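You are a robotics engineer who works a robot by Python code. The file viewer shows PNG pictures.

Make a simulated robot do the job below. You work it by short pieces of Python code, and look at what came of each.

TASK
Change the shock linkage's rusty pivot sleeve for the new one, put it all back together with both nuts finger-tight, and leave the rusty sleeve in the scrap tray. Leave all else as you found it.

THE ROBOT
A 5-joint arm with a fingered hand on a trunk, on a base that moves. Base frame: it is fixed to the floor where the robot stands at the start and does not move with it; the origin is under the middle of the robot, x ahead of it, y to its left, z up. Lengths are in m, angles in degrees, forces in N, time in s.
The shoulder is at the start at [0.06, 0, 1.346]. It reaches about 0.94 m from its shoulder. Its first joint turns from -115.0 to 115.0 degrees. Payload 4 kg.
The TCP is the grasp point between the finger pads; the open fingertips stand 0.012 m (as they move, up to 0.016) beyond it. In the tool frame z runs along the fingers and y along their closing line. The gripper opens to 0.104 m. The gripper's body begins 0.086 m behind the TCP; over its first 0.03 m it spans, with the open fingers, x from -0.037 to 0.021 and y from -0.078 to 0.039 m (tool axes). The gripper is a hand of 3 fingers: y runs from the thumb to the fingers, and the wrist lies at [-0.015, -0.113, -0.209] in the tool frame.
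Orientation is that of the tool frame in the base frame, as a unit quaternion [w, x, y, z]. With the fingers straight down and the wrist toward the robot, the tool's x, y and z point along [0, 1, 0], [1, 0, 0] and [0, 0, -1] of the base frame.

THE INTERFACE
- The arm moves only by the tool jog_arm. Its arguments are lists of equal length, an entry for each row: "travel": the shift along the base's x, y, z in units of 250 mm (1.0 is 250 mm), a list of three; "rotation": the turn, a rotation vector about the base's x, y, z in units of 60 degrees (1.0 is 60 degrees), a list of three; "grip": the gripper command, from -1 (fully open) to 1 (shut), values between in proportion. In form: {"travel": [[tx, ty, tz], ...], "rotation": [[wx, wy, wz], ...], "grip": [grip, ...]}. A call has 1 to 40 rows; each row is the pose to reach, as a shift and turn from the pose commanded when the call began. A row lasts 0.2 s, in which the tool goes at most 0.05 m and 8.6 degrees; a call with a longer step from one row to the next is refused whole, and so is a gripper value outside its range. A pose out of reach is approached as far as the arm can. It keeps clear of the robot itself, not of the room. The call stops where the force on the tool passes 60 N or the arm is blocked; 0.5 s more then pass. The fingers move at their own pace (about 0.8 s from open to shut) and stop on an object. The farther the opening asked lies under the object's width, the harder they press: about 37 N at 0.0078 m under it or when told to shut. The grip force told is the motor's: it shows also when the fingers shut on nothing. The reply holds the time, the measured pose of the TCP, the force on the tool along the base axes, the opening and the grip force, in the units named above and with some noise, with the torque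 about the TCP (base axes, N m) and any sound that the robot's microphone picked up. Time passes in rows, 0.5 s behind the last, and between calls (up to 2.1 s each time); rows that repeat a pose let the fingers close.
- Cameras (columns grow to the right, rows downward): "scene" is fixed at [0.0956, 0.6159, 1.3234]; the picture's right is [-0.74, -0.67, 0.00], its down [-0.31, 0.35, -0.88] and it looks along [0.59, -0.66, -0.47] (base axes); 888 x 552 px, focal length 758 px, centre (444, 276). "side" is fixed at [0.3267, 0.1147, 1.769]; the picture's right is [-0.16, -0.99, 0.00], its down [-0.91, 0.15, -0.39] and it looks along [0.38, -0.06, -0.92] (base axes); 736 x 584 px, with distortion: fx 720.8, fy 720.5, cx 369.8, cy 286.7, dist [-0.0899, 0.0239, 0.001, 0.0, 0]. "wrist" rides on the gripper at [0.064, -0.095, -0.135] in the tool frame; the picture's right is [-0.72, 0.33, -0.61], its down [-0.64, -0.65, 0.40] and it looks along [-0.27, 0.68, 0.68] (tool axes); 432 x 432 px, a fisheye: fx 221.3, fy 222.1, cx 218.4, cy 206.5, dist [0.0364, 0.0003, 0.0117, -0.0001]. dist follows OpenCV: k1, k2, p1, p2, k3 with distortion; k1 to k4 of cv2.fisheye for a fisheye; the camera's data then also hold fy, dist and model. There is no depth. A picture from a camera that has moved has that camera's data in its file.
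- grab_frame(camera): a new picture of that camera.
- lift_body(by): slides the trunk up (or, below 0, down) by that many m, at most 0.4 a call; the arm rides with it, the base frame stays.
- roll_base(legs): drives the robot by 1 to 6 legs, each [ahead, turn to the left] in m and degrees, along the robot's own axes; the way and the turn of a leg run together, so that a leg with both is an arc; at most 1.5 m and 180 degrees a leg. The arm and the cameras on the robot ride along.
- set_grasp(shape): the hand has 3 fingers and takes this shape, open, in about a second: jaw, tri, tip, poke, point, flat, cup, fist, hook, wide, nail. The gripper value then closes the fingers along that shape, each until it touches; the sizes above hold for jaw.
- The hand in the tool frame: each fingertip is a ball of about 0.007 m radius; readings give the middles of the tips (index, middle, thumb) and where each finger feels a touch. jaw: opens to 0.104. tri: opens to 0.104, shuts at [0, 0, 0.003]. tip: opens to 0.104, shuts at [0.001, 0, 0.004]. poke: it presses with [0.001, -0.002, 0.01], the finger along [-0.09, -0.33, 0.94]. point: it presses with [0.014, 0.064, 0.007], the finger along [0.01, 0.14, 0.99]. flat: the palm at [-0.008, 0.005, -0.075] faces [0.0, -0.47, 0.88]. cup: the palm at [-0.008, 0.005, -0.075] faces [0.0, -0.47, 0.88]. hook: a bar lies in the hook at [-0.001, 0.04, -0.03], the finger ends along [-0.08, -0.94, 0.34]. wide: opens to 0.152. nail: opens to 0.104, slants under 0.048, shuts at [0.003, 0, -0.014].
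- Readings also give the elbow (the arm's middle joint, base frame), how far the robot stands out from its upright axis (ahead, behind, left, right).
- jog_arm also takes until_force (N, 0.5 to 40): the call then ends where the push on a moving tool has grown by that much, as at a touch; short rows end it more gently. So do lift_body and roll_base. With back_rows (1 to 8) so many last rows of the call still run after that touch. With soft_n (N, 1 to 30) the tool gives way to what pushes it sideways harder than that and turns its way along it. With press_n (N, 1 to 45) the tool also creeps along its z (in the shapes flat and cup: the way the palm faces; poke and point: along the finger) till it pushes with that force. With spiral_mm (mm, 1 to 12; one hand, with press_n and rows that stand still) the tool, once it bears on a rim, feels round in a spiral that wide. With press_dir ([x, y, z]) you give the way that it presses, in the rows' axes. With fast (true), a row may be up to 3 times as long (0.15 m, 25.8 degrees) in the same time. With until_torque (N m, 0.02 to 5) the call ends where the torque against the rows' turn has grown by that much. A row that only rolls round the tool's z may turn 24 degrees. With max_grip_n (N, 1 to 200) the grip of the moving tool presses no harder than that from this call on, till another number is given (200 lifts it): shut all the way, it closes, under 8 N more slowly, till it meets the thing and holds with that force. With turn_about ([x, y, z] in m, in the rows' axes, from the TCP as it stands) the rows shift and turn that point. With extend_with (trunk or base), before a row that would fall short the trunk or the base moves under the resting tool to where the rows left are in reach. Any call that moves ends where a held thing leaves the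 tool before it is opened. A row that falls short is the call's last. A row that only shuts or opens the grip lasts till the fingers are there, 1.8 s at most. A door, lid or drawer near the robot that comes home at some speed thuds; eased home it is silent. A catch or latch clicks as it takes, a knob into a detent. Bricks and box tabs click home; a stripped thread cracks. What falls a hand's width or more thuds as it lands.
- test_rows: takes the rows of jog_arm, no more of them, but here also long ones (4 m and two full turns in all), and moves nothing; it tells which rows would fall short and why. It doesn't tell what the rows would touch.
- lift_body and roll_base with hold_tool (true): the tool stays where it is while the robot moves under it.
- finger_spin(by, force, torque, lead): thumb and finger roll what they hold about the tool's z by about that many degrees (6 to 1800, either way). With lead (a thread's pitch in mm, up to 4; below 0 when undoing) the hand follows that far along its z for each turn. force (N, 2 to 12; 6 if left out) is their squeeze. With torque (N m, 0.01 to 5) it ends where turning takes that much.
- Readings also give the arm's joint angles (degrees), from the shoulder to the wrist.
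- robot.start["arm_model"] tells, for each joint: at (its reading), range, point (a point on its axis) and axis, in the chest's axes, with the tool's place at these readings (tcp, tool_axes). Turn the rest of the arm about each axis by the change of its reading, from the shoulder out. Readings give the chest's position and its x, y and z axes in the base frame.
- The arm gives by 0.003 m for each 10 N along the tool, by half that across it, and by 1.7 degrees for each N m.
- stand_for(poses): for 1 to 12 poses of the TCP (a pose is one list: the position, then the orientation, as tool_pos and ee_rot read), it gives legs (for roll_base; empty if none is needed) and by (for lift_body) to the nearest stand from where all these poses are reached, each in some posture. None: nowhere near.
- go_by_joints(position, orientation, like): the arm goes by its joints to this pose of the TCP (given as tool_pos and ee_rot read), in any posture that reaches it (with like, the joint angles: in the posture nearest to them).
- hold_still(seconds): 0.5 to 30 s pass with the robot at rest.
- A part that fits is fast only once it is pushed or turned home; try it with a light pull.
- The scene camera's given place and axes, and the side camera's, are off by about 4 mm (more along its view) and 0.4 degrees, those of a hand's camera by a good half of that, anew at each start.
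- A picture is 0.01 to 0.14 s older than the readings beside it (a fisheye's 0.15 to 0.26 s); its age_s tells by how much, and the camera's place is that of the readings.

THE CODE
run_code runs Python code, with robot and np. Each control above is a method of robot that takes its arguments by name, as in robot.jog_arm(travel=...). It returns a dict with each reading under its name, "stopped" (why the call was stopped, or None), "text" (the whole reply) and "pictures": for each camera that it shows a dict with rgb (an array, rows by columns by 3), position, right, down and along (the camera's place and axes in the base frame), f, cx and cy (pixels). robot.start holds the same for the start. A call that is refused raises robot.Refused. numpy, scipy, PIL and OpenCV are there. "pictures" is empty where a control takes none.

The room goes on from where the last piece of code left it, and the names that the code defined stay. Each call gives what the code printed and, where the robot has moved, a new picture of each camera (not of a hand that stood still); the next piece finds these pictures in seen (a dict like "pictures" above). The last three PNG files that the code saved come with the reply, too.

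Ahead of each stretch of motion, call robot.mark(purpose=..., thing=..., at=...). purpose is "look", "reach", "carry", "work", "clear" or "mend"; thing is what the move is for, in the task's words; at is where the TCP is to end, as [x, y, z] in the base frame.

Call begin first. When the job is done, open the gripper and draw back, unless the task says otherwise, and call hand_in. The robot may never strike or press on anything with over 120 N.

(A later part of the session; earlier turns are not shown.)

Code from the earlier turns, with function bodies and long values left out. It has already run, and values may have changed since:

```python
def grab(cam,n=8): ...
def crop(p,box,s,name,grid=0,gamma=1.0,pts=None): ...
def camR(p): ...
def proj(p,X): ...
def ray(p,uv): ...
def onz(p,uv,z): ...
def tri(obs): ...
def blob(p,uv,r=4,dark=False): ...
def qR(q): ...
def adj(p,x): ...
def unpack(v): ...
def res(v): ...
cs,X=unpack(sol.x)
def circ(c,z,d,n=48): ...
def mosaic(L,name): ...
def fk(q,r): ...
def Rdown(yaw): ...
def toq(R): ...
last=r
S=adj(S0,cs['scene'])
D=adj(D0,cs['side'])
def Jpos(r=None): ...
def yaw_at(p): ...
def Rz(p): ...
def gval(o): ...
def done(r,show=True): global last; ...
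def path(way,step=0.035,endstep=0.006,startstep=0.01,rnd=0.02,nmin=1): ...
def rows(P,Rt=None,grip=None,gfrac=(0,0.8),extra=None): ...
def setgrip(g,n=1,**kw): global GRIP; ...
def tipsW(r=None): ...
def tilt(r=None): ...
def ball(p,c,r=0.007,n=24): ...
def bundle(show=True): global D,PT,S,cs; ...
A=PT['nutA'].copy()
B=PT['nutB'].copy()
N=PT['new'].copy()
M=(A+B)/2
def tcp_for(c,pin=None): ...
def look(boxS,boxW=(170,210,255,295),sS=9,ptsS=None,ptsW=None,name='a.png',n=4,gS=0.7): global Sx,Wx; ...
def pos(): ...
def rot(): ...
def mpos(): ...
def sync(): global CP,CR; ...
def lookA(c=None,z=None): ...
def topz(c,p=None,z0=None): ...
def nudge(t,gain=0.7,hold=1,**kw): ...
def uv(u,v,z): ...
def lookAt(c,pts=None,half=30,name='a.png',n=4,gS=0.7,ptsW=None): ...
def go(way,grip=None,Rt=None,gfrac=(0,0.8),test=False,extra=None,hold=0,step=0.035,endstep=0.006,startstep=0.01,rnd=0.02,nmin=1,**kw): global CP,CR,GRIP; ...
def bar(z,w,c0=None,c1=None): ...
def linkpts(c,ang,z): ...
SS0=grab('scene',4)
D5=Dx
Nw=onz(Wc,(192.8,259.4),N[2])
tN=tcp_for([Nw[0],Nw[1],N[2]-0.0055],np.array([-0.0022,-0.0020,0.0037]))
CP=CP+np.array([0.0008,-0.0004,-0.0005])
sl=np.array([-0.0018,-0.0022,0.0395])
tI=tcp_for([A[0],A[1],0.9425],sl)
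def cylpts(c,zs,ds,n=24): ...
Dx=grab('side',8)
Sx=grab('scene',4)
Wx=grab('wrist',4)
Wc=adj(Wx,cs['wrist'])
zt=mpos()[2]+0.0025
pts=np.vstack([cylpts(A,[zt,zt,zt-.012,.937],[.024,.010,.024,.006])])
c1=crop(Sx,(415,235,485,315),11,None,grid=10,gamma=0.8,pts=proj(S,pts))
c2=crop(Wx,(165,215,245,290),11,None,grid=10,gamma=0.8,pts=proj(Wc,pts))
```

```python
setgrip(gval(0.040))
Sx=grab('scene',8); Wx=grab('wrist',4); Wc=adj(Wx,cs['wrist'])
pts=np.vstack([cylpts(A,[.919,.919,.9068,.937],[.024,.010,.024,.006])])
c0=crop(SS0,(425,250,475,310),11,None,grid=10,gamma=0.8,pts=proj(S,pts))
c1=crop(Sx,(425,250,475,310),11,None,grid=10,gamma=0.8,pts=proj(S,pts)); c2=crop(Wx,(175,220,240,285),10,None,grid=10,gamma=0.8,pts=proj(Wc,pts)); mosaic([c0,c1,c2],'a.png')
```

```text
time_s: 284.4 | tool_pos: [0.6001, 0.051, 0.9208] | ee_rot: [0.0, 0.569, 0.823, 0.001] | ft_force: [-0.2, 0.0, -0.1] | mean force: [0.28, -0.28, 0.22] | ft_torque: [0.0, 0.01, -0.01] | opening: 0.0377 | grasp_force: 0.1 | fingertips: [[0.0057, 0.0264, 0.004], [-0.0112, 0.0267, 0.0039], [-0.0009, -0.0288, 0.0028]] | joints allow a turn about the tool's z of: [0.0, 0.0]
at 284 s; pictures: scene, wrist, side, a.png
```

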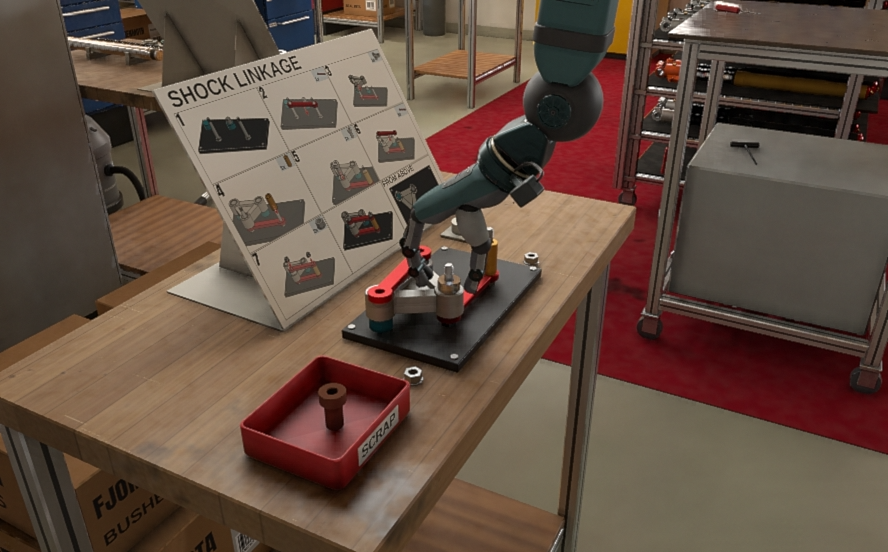

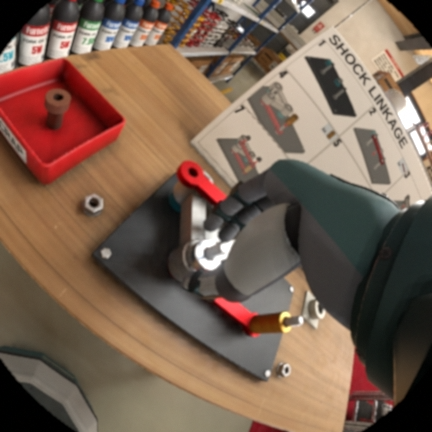

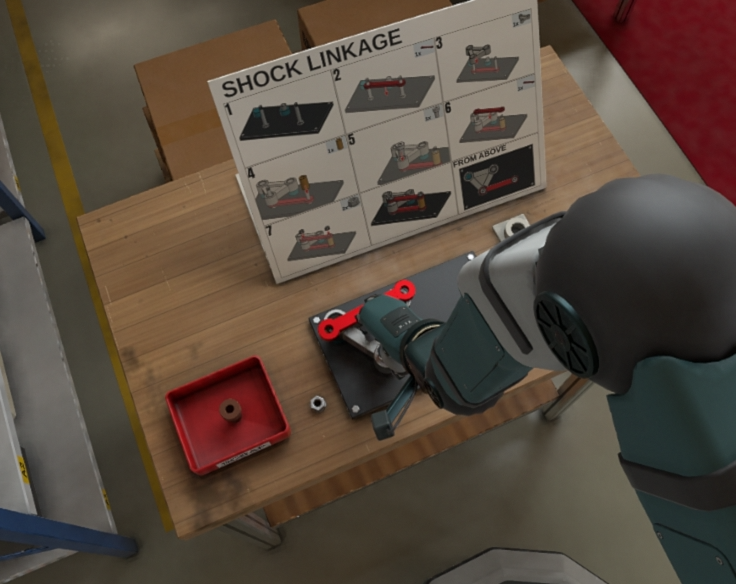

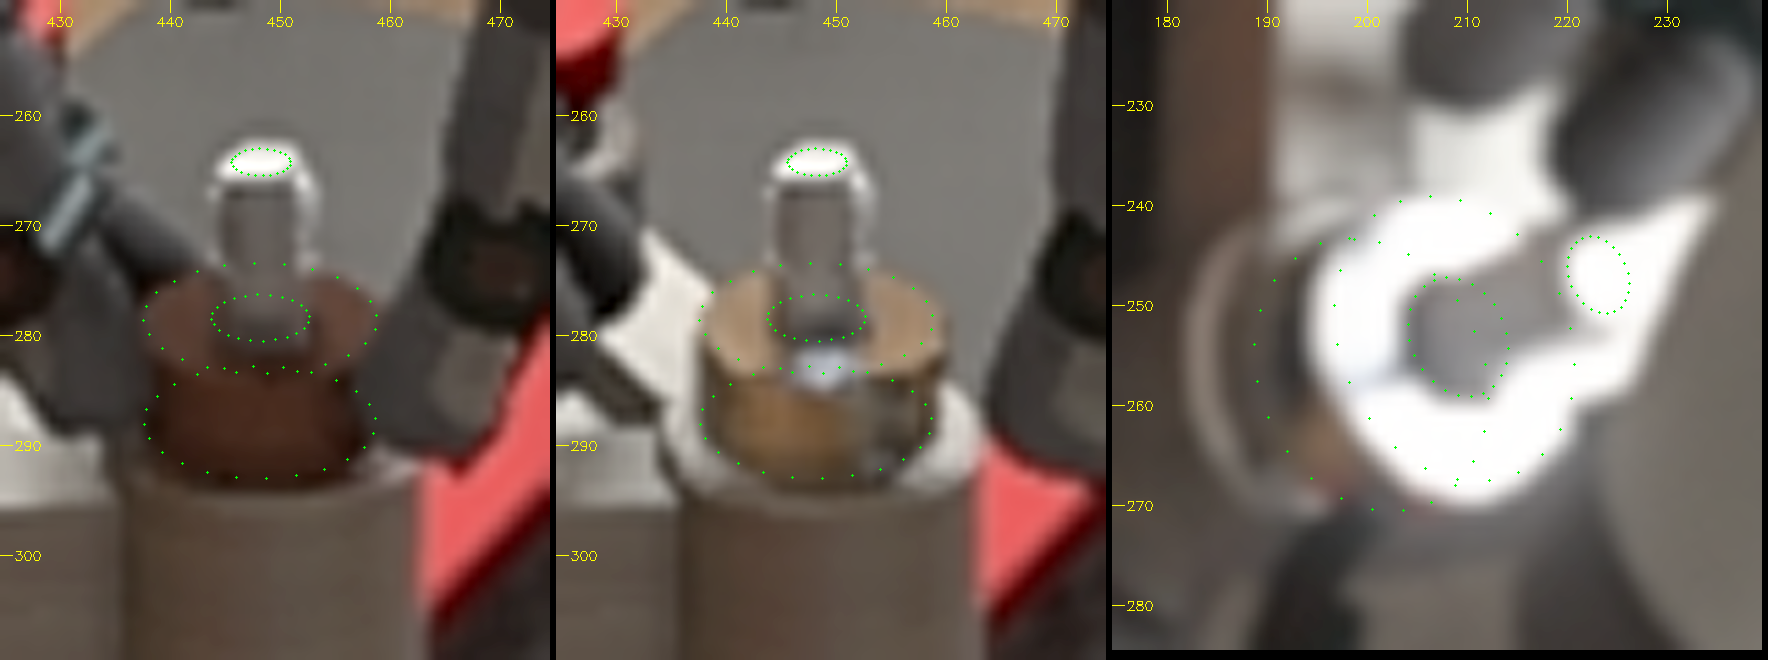

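```python
Dx=grab('side',8)
def redblob(p,uv,r):
    q=dict(p); f=p['fl']; red=np.clip(f[...,0]-np.maximum(f[...,1],f[...,2]),0,None)
    q['fl']=np.repeat(red[...,None],3,2); return blob(q,uv,r,True)
h1=redblob(Dx,(328.5,328.2),7); h2=redblob(Dx,(404.1,289),7); print(h1,h2,redblob(D5,(328.5,328.2),7),redblob(D5,(404.1,289),7))
H1=onz(D,h1,0.9148); H2=onz(D,h2,0.9148); LM=(H1+H2)/2
print(H1,H2,LM,np.linalg.norm(H1-H2),np.degrees(np.arctan2((H2-H1)[0],-(H2-H1)[1])),np.degrees(yaw_at(LM)))
tL=tcp_for([LM[0],LM[1],0.9108],np.array([0,-0.0005,0.0035])); print(tL)
robot.mark(purpose='reach',thing='upper link',at=tL.tolist())
go([[CP[0],CP[1],0.962],[tL[0],tL[1],0.960],[tL[0],tL[1],0.930]],grip=gval(0.030),gfrac=(0.25,0.7),step=0.025,rnd=0.015,endstep=0.004,hold=3)
Sx=grab('scene',4); Wx=grab('wrist',4); Wc=adj(Wx,cs['wrist'])
pts=np.vstack([linkpts(LM,np.arctan2((H2-H1)[0],-(H2-H1)[1]),0.9148),tipsW()])
c1=crop(Sx,(355,205,475,315),8,None,grid=10,gamma=0.8,pts=proj(S,pts)); c2=crop(Wx,(120,170,280,330),5,None,grid=10,pts=proj(Wc,pts)); mosaic([c1,c2],'a.png')
```

```text
[328.4954 328.6105] [404.1196 289.4048] [328.5448 328.5848] [404.0459 289.3085]
[0.6397 0.1164 0.9148] [0.6773 0.0127 0.9148] [0.6585 0.0646 0.9148] 0.11027006070259825 19.918950423861606 20.005253712445757
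[0.659  0.0647 0.9143]
time_s: 286.5 | tool_pos: [0.6575, 0.0655, 0.9276] | ee_rot: [0.001, 0.574, 0.819, 0.002] | ft_force: [0.1, 0.6, 0.9] | mean force: [0.03, -0.26, 0.08] | ft_torque: [-0.01, 0.03, 0.0] | opening: 0.0287 | grasp_force: 0.1 | fingertips: [[0.0064, 0.0216, 0.0041], [-0.0111, 0.0223, 0.0048], [0.0006, -0.0237, 0.0031]] | joints allow a turn about the tool's z of: [0.0, 0.0]
   cmd [0.659  0.0647 0.93  ] err mm [-1.5  0.8 -2.4] tilt [-0.25  0.04  0.18]
at 287 s; pictures: scene, wrist, side, a.png
```

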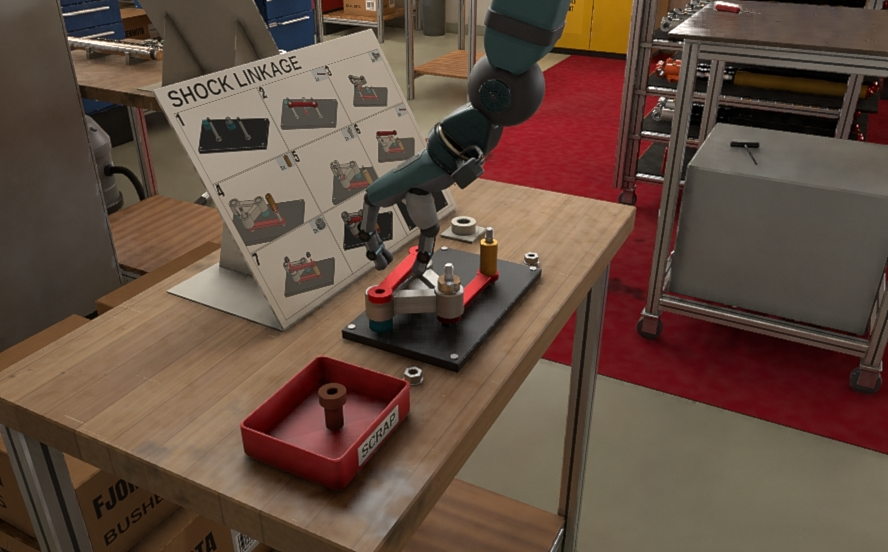

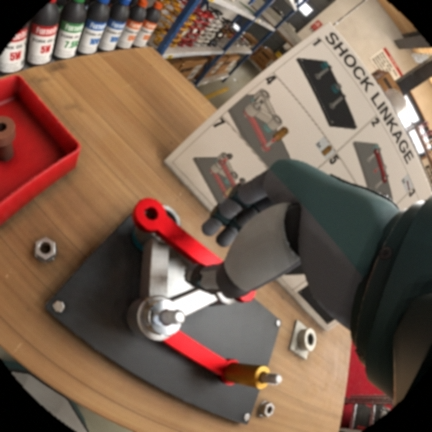

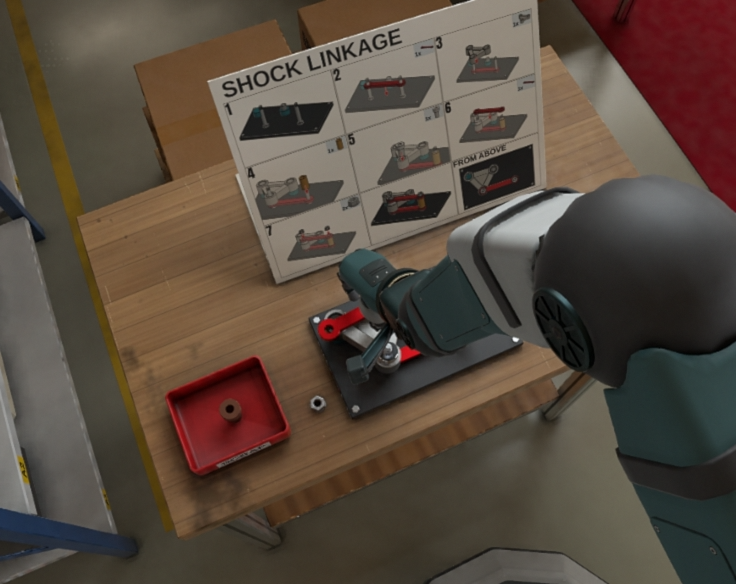

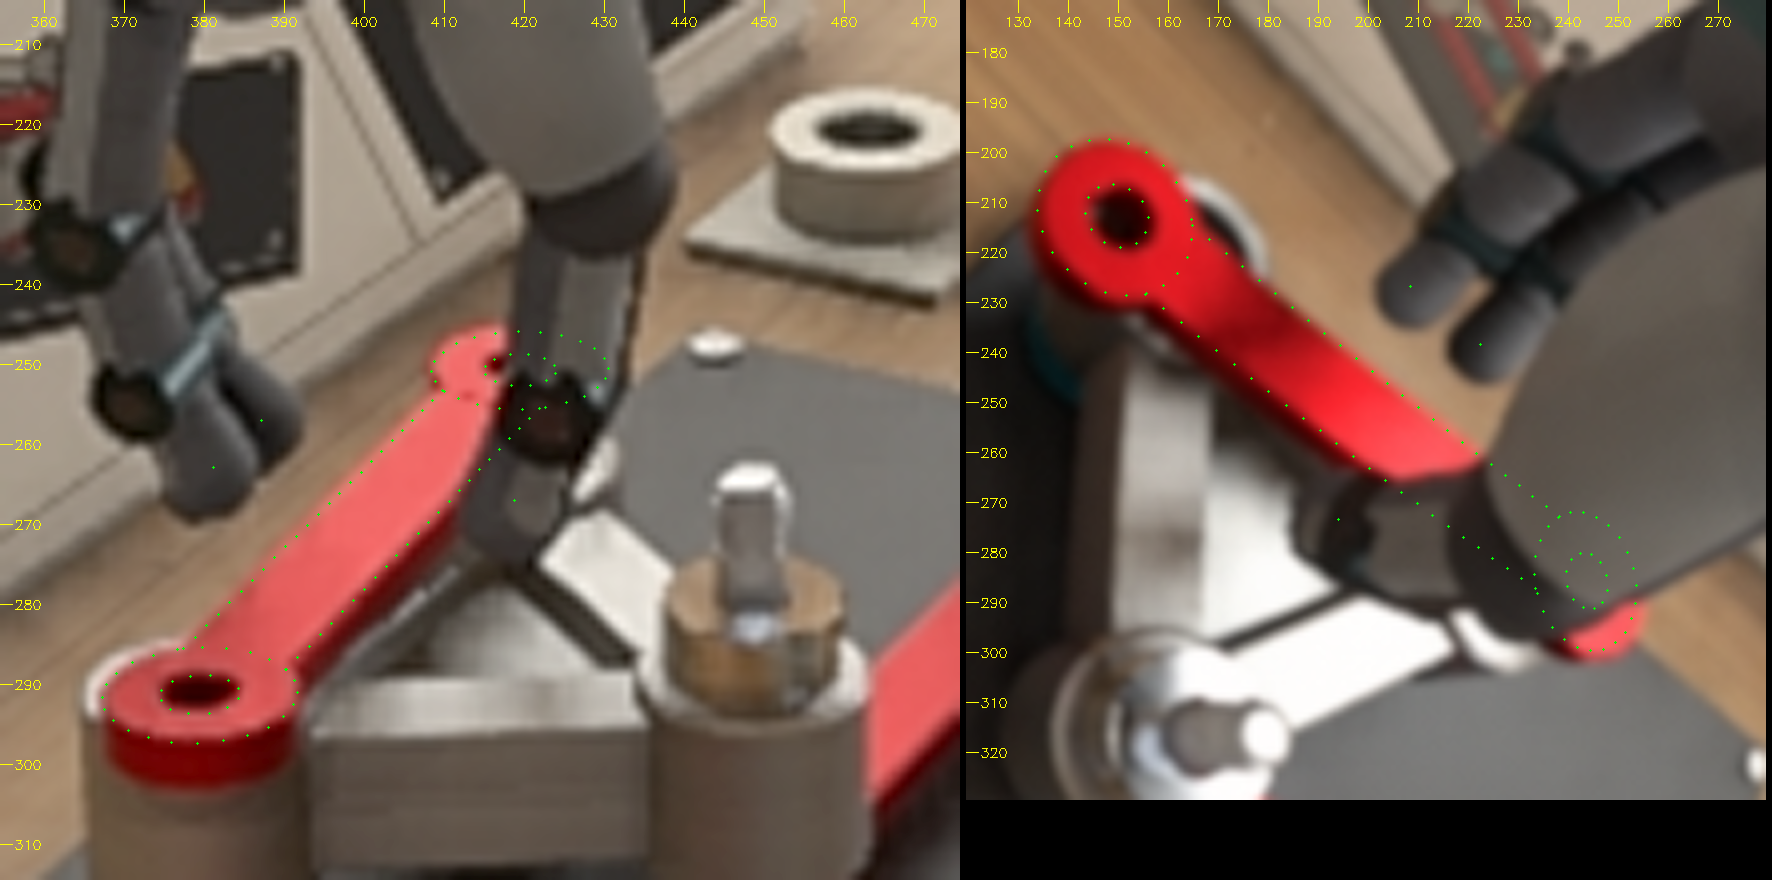

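```python
CP=CP+np.array([-0.0012,0.0006,-0.0018])
go([tL+[0.0005,0,0]],step=0.005,endstep=0.003,hold=1,until_force=3)
setgrip(1.0,max_grip_n=10)
rL2=last; Wg=grab('wrist',4)
R2=qR(last['ee_rot']); LC=R2.inv().apply(LM-mpos()); print('link top centre in tool',LC)
tP=tcp_for([M[0],M[1],0.9405+0.008],LC); print(tP)
robot.mark(purpose='carry',thing='upper link (back onto both studs)',at=[float(tP[0]),float(tP[1]),0.928])
go([[CP[0],CP[1],0.962],[tP[0],tP[1],0.962],tP],step=0.022,rnd=0.015,endstep=0.003,startstep=0.005,hold=3)
def showlink(c,ang,z):
    global Sx,Wx,Dx,Wc
    Sx=grab('scene',8); Wx=grab('wrist',8); Dx=grab('side',8); Wc=adj(Wx,cs['wrist'])
    pts=np.vstack([linkpts(c,ang,z),circ(A,.937,.006,8),circ(B,.937,.006,8)])
    crop(Sx,(425,200,510,290),12,'a.png',grid=10,gamma=0.8,pts=proj(S,pts)); crop(Wx,(120,175,280,310),8,'b.png',grid=10,pts=proj(Wc,pts)); crop(Dx,(365,310,440,375),12,'c.png',grid=10,pts=proj(D,pts))
showlink(M,np.radians(14.53),mpos()[2]-LC[2])
```

```text
time_s: 287.6 | tool_pos: [0.6609, 0.0653, 0.9145] | ee_rot: [0.002, 0.574, 0.819, 0.001] | ft_force: [0.5, -0.2, -0.1] | ft_torque: [-0.02, 0.0, 0.02] | opening: 0.0287 | grasp_force: 0.1 | fingertips: [[0.0064, 0.0216, 0.0041], [-0.0111, 0.0223, 0.0048], [0.0006, -0.0237, 0.0031]] | joints allow a turn about the tool's z of: [0.0, 0.0]
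   cmd [0.6595 0.0647 0.9143] err mm [1.4 0.6 0.2] tilt [-0.23 -0.12  0.04]
time_s: 289.1 | tool_pos: [0.6607, 0.0652, 0.9145] | ee_rot: [0.002, 0.574, 0.819, 0.001] | ft_force: [-0.5, 0.1, 0.0] | mean force: [-0.1, -0.03, 0.28] | ft_torque: [0.01, -0.03, -0.01] | opening: 0.0122 | grasp_force: 10.1 | fingertips: [[0.006, 0.0131, 0.0043], [-0.0121, 0.0139, 0.0038], [0.0001, -0.0144, 0.0034]] | touch: [[0.0061, 0.0084, 0.0036], [-0.0109, 0.0086, 0.0038], [0.0002, -0.0079, 0.0027]] | joints allow a turn about the tool's z of: [0.0, 0.0]
link top centre in tool [ 0.0001 -0.0023 -0.0003]
[ 0.6144 -0.0045  0.9482]
time_s: 291.6 | tool_pos: [0.6152, -0.0045, 0.9486] | ee_rot: [0.001, 0.614, 0.789, 0.001] | ft_force: [0.0, -1.0, -1.0] | mean force: [-0.14, -0.07, -0.93] | ft_torque: [0.01, 0.01, -0.02] | opening: 0.0122 | grasp_force: 9.6 | fingertips: [[0.006, 0.0131, 0.0043], [-0.0121, 0.0139, 0.0038], [0.0001, -0.0144, 0.0034]] | touch: [[0.0059, 0.008, 0.0037], [-0.0109, 0.0088, 0.0047], [0.0001, -0.0076, 0.0026]] | joints allow a turn about the tool's z of: [0.0, 0.0]
   cmd [ 0.6144 -0.0045  0.9482] err mm [ 0.8 -0.   0.4] tilt [-0.16 -0.02 -0.01]
at 292 s; pictures: scene, wrist, side, a.png, b.png, c.png
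```

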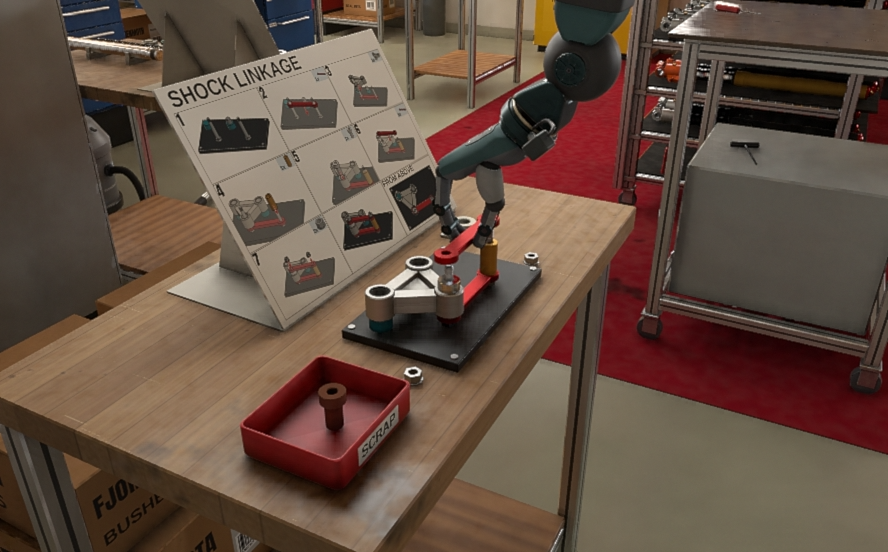

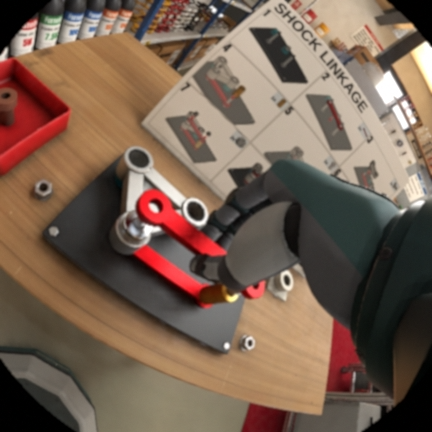

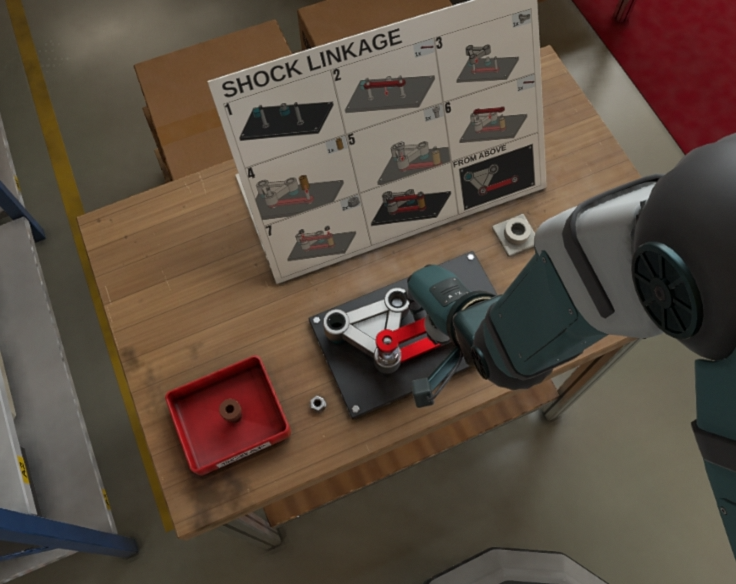

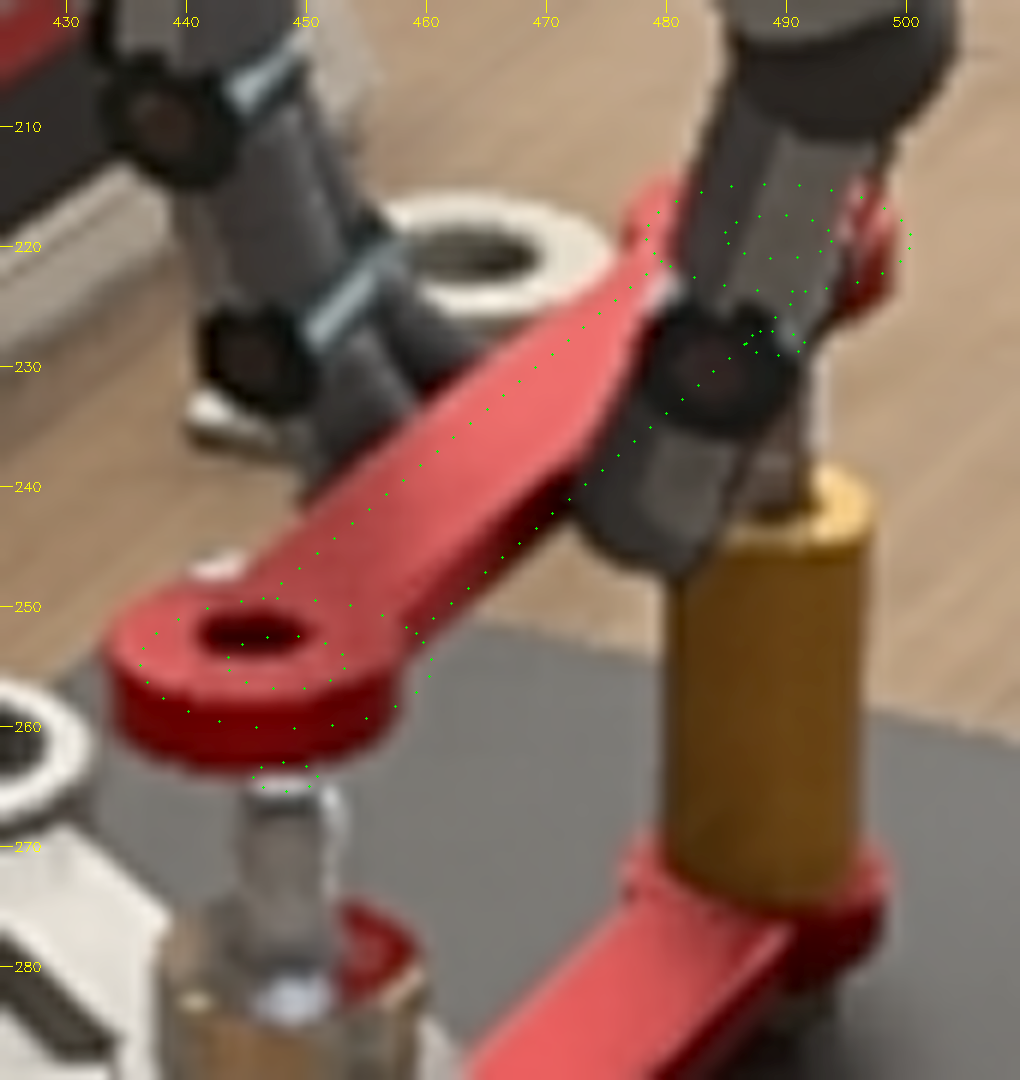

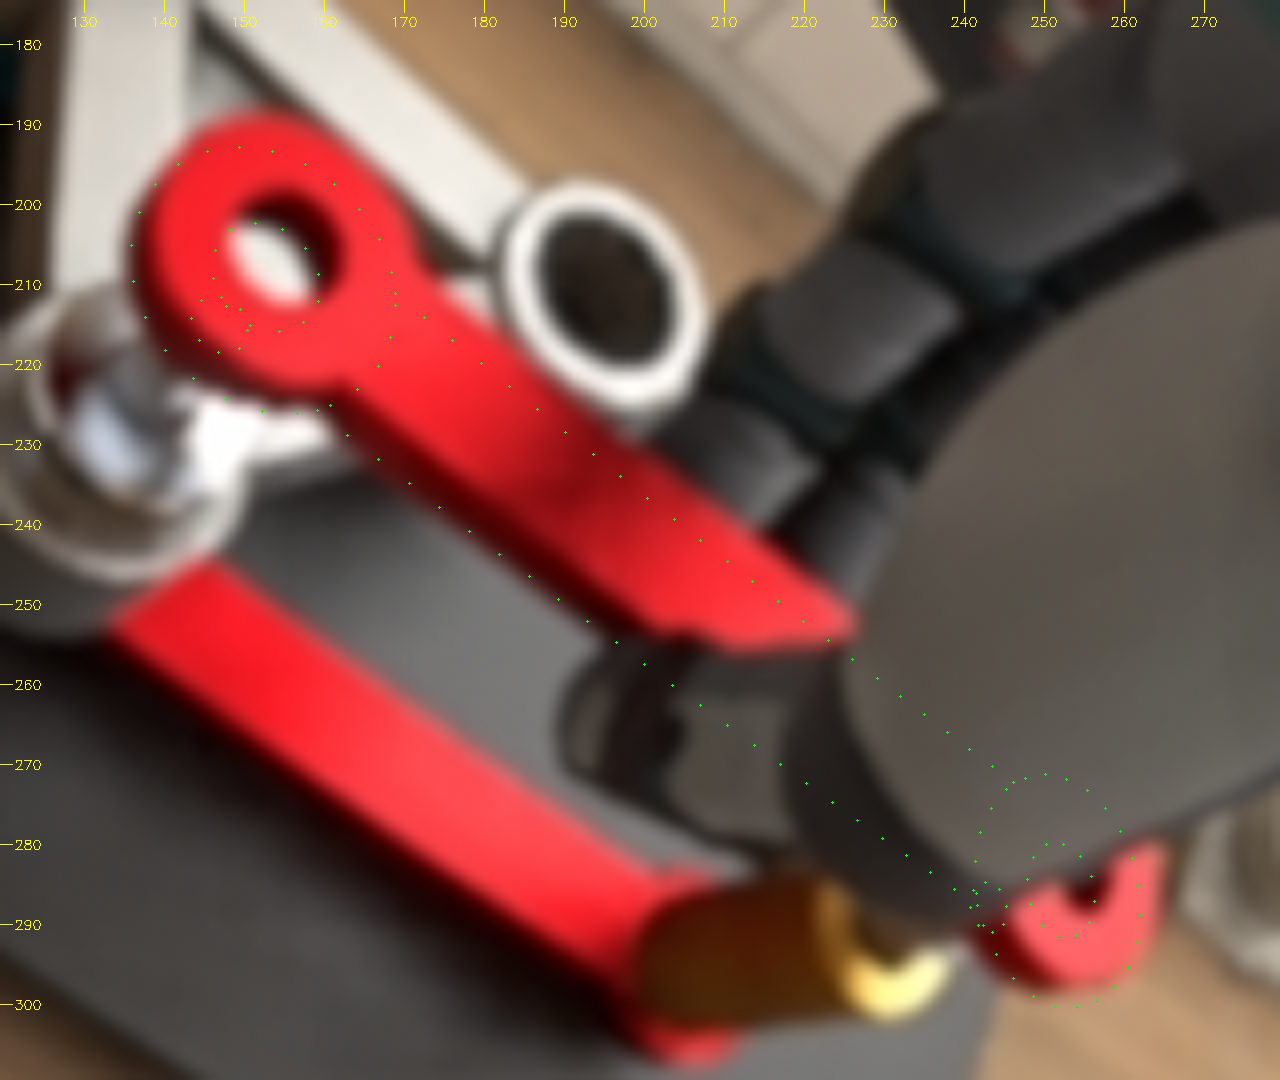

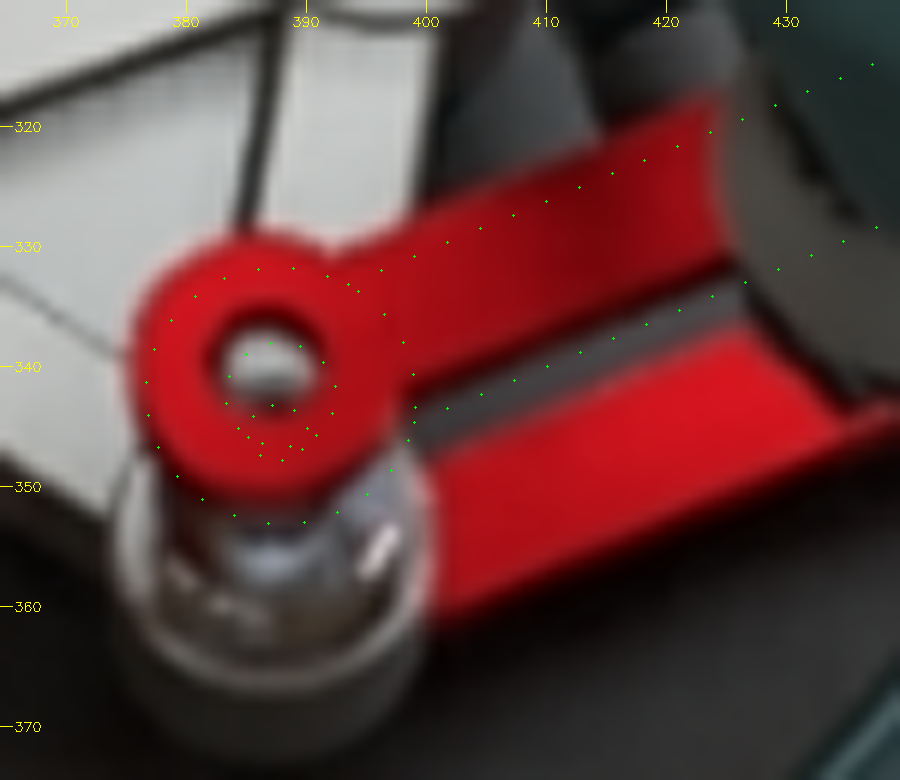

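```python
hs=redblob(Sx,(445.6,252.3),5); hd=redblob(Dx,(386.6,339.2),7); hw=redblob(Wx,(155,205.2),10)
print(hs,hd,hw)
HA,e=tri([(S,np.array([445.6,252.3])),(D,np.array([386.6,339.3])),(Wc,np.array([155,205.2]))]); print(HA,np.round(e,2),HA-A)
print('S+D',tri([(S,np.array([445.6,252.3])),(D,np.array([386.6,339.3]))]))
for dyaw in (0,):
    a=np.radians(14.53+dyaw); c=HA-np.array([-np.sin(a),np.cos(a),0])*0.055
    pts=linkpts(c,a,HA[2]); pts=np.vstack([pts,circ(c-np.array([-np.sin(a),np.cos(a),0])*0.055,HA[2]-0.008,0.027,24)])
    c1=crop(Sx,(465,205,510,240),18,None,grid=10,gamma=0.8,pts=proj(S,pts)); c2=crop(Wx,(232,265,275,305),18,None,grid=10,pts=proj(Wc,pts)); mosaic([c1,c2],'a.png')
    c1=crop(Dx,(370,310,435,360),12,None,grid=10,pts=proj(D,pts)); c2=crop(Wx,(130,180,235,265),8,None,grid=10,pts=proj(Wc,pts)); mosaic([c1,c2],'b.png')
```

```text
[445.4604 252.3852] [386.8051 339.884 ] [155.0176 205.8106]
[0.6014 0.0495 0.9511] [[ 0.06  0.21]
 [-0.    0.36]
 [ 0.74 -0.42]] [0.003  0.0011 0.0129]
S+D (array([0.6017, 0.0494, 0.9512]), [array([-0.0827, -0.0214]), array([0.0544, 0.0578])])
at 292 s; pictures: a.png, b.png
```

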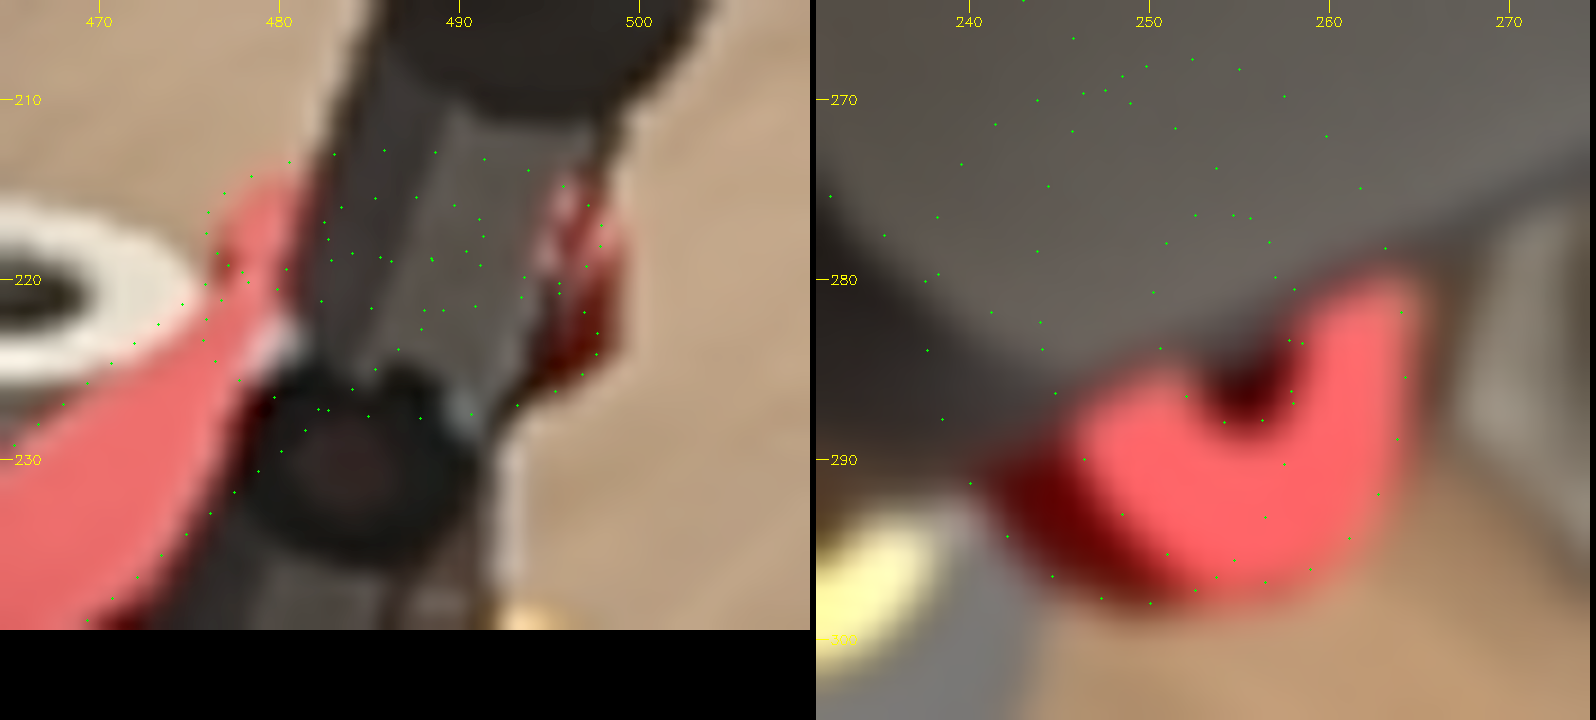

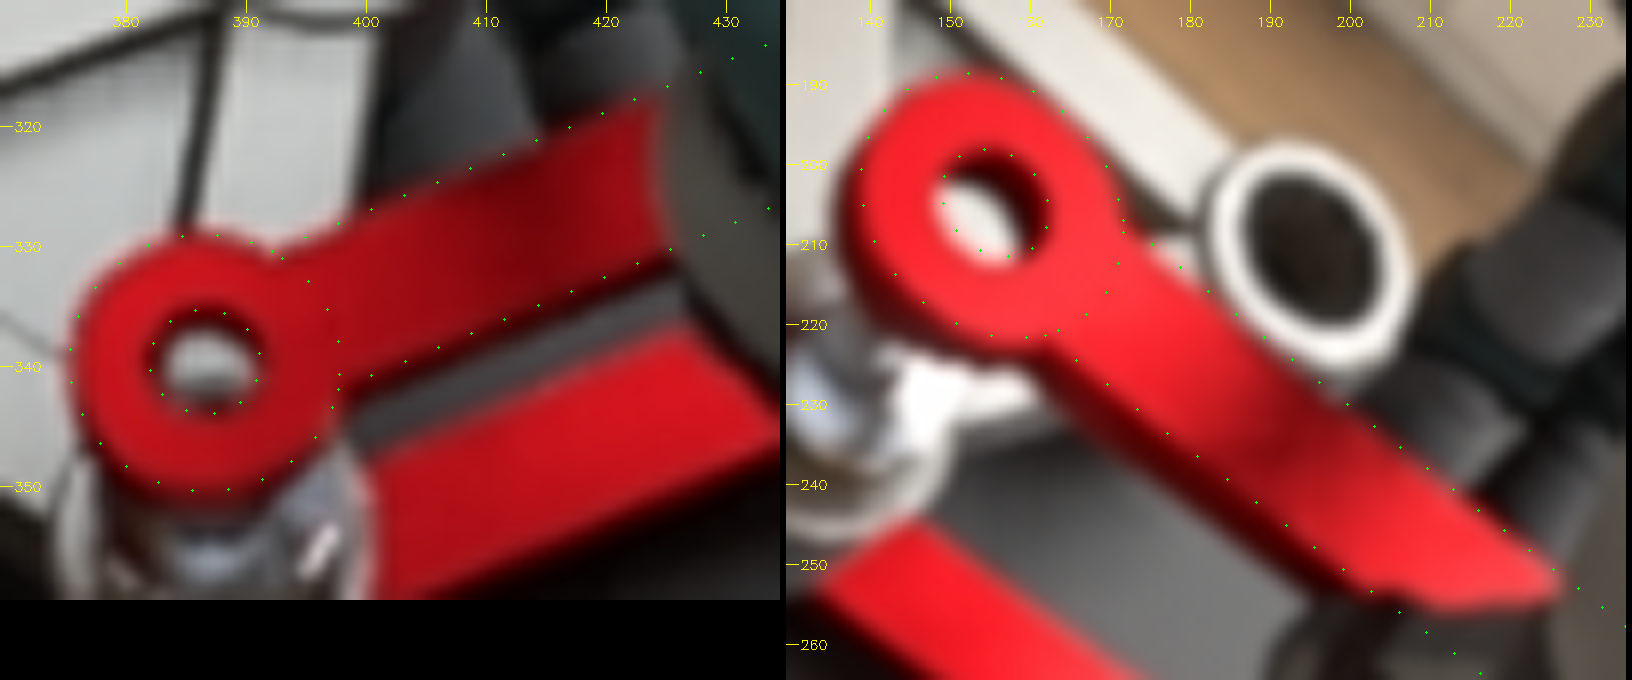

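```python
dzL=HA[2]-mpos()[2]
go([CP+[-0.0027,-0.0009,-0.0035]],step=0.002,endstep=0.002,startstep=0.002,hold=3)
def linkcheck():
    global Sx,Wx,Dx,Wc
    Sx=grab('scene',8); Wx=grab('wrist',8); Dx=grab('side',8); Wc=adj(Wx,cs['wrist'])
    z=mpos()[2]+dzL; g=np.array([A[0],A[1],z])
    hs=redblob(Sx,proj(S,g)[0],5); hd=redblob(Dx,proj(D,g)[0],7)-[0.2,0.55]; hw=redblob(Wx,(155,205.2),10)-[0,0.6]
    H,e=tri([(S,hs),(D,hd),(Wc,hw)]); print(hs,hd,hw,H,np.round(e,2).tolist(),'off A mm',np.round((H-g)*1000,1))
    pts=np.vstack([linkpts(M,np.radians(14.53),H[2]),circ(B,H[2]-0.008,0.027,24),circ(A,.937,.006,8),circ(B,.937,.006,8)])
    c1=crop(Sx,(430,205,505,280),12,None,grid=10,gamma=0.8,pts=proj(S,pts)); c2=crop(Dx,(370,315,435,365),12,None,grid=10,pts=proj(D,pts)); mosaic([c1,c2],'a.png')
    crop(Wx,(125,180,275,305),8,'b.png',grid=10,pts=proj(Wc,pts))
    return H
H=linkcheck()
```

```text
time_s: 292.9 | tool_pos: [0.6131, -0.0055, 0.9455] | ee_rot: [0.001, 0.614, 0.789, 0.001] | ft_force: [-0.1, 1.0, -0.6] | mean force: [0.3, -0.07, -0.62] | ft_torque: [0.03, 0.01, 0.01] | opening: 0.0122 | grasp_force: 9.5 | fingertips: [[0.006, 0.0131, 0.0043], [-0.0121, 0.0139, 0.0038], [0.0001, -0.0144, 0.0034]] | touch: [[0.0068, 0.0088, 0.0039], [-0.0117, 0.0094, 0.0039], [0.0006, -0.0072, 0.0037]] | joints allow a turn about the tool's z of: [0.0, 0.0]
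   cmd [ 0.6117 -0.0054  0.9447] err mm [ 1.4 -0.1  0.8] tilt [-0.16 -0.02 -0.07]
[447.6105 255.6846] [387.8922 341.7603] [155.2696 204.5092] [0.6001 0.0475 0.9466] [[0.09, 0.17], [0.46, -0.17], [-0.39, -0.69]] off A mm [ 1.7 -0.9 -1.4]
at 293 s; pictures: scene, wrist, side, a.png, b.png
```

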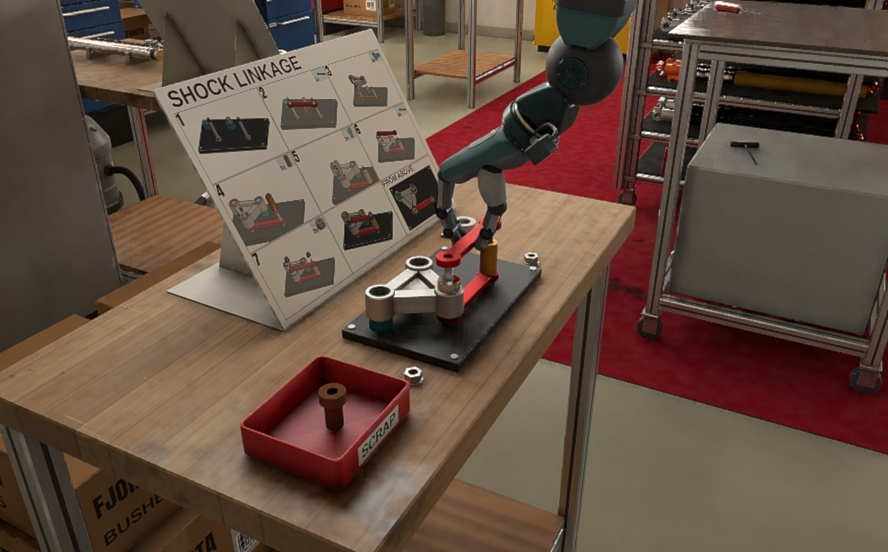

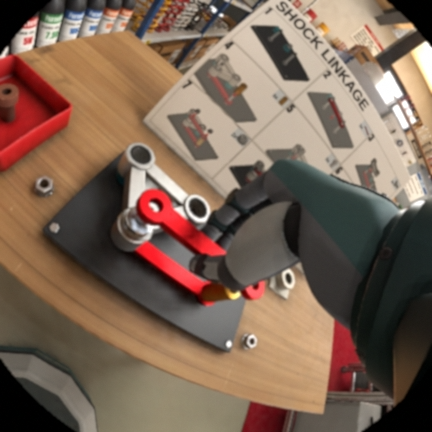

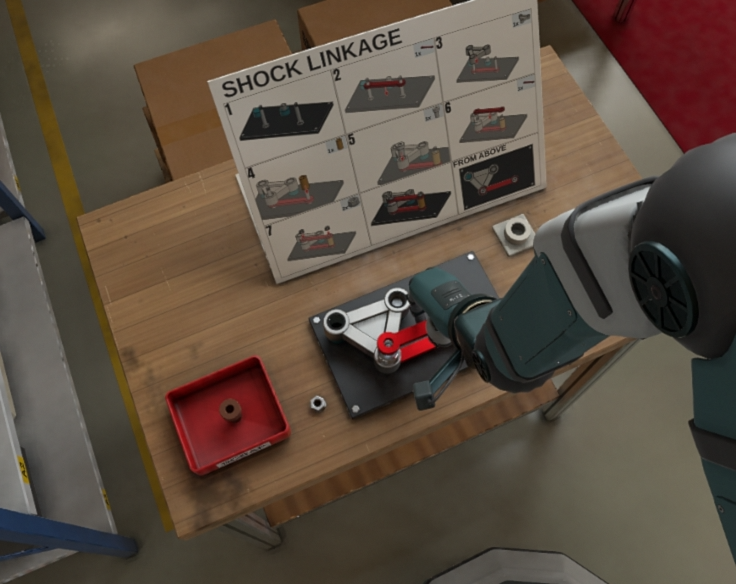

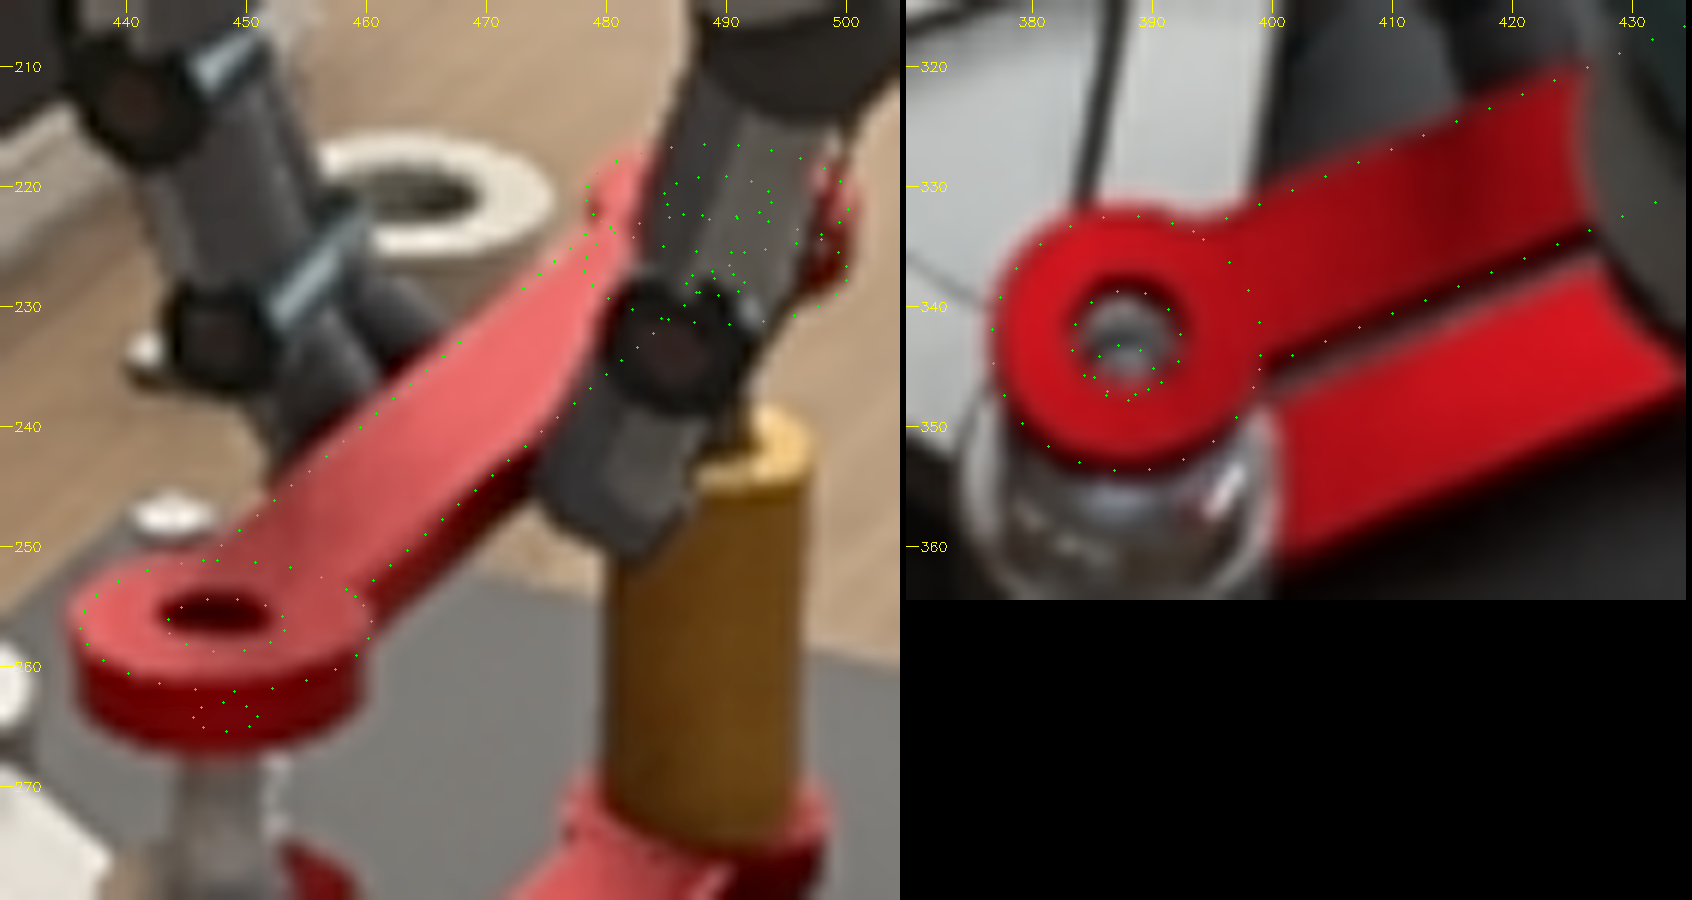

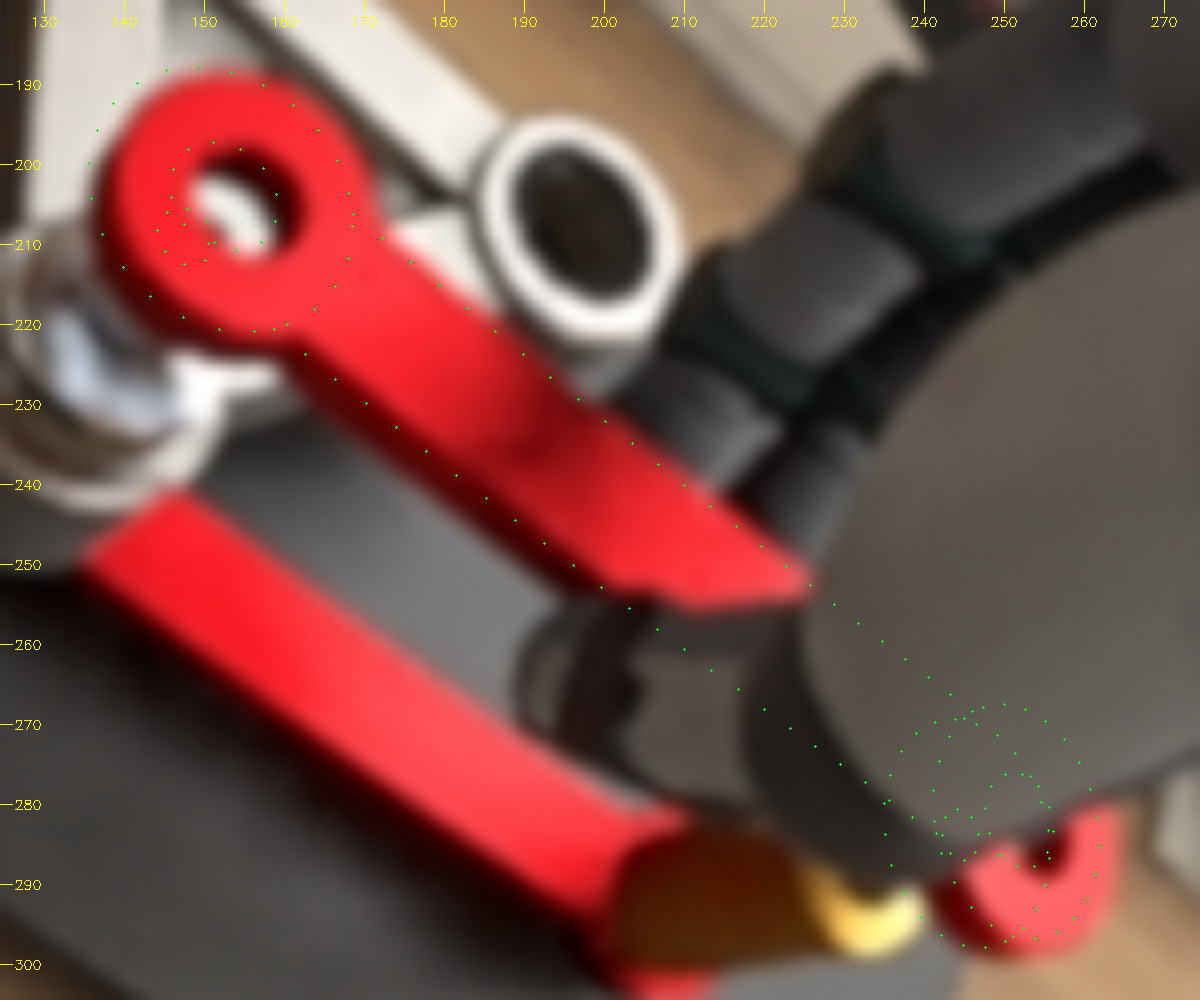

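```python
robot.mark(purpose='work',thing='upper link (slide it down the studs)',at=[float(tP[0]),float(tP[1]),0.927])
go([CP+[-0.0008,0.0006,-0.0015],CP+[-0.0008,0.0006,-0.022]],step=0.002,endstep=0.002,startstep=0.002,until_force=5)
Sx=grab('scene',8); Wx=grab('wrist',4); Wc=adj(Wx,cs['wrist'])
pts=np.vstack([linkpts(M,np.radians(14.53),.9283),circ(A,.937,.006,8),circ(B,.937,.006,8)])
c1=crop(Sx,(425,215,510,295),10,None,grid=10,gamma=0.8,pts=proj(S,pts)); c2=crop(Wx,(125,180,275,305),6,None,grid=10,pts=proj(Wc,pts)); mosaic([c1,c2],'a.png')
```

```text
time_s: 295.7 | tool_pos: [0.6128, -0.0052, 0.9261] | ee_rot: [0.002, 0.614, 0.789, 0.002] | ft_force: [2.1, 0.4, 4.2] | ft_torque: [0.0, -0.04, 0.0] | opening: 0.0128 | grasp_force: 10.1 | fingertips: [[0.006, 0.0131, 0.0043], [-0.0121, 0.0139, 0.0038], [0.0001, -0.0144, 0.0034]] | touch: [[0.0065, 0.0091, 0.0044], [-0.0108, 0.0093, 0.0043], [-0.0007, -0.0077, 0.0028]] | joints allow a turn about the tool's z of: [0.0, 0.0]
   cmd [ 0.6109 -0.0048  0.9227] err mm [ 1.9 -0.4  3.4] tilt [-0.32 -0.04 -0.02]
at 296 s; pictures: scene, wrist, side, a.png
```

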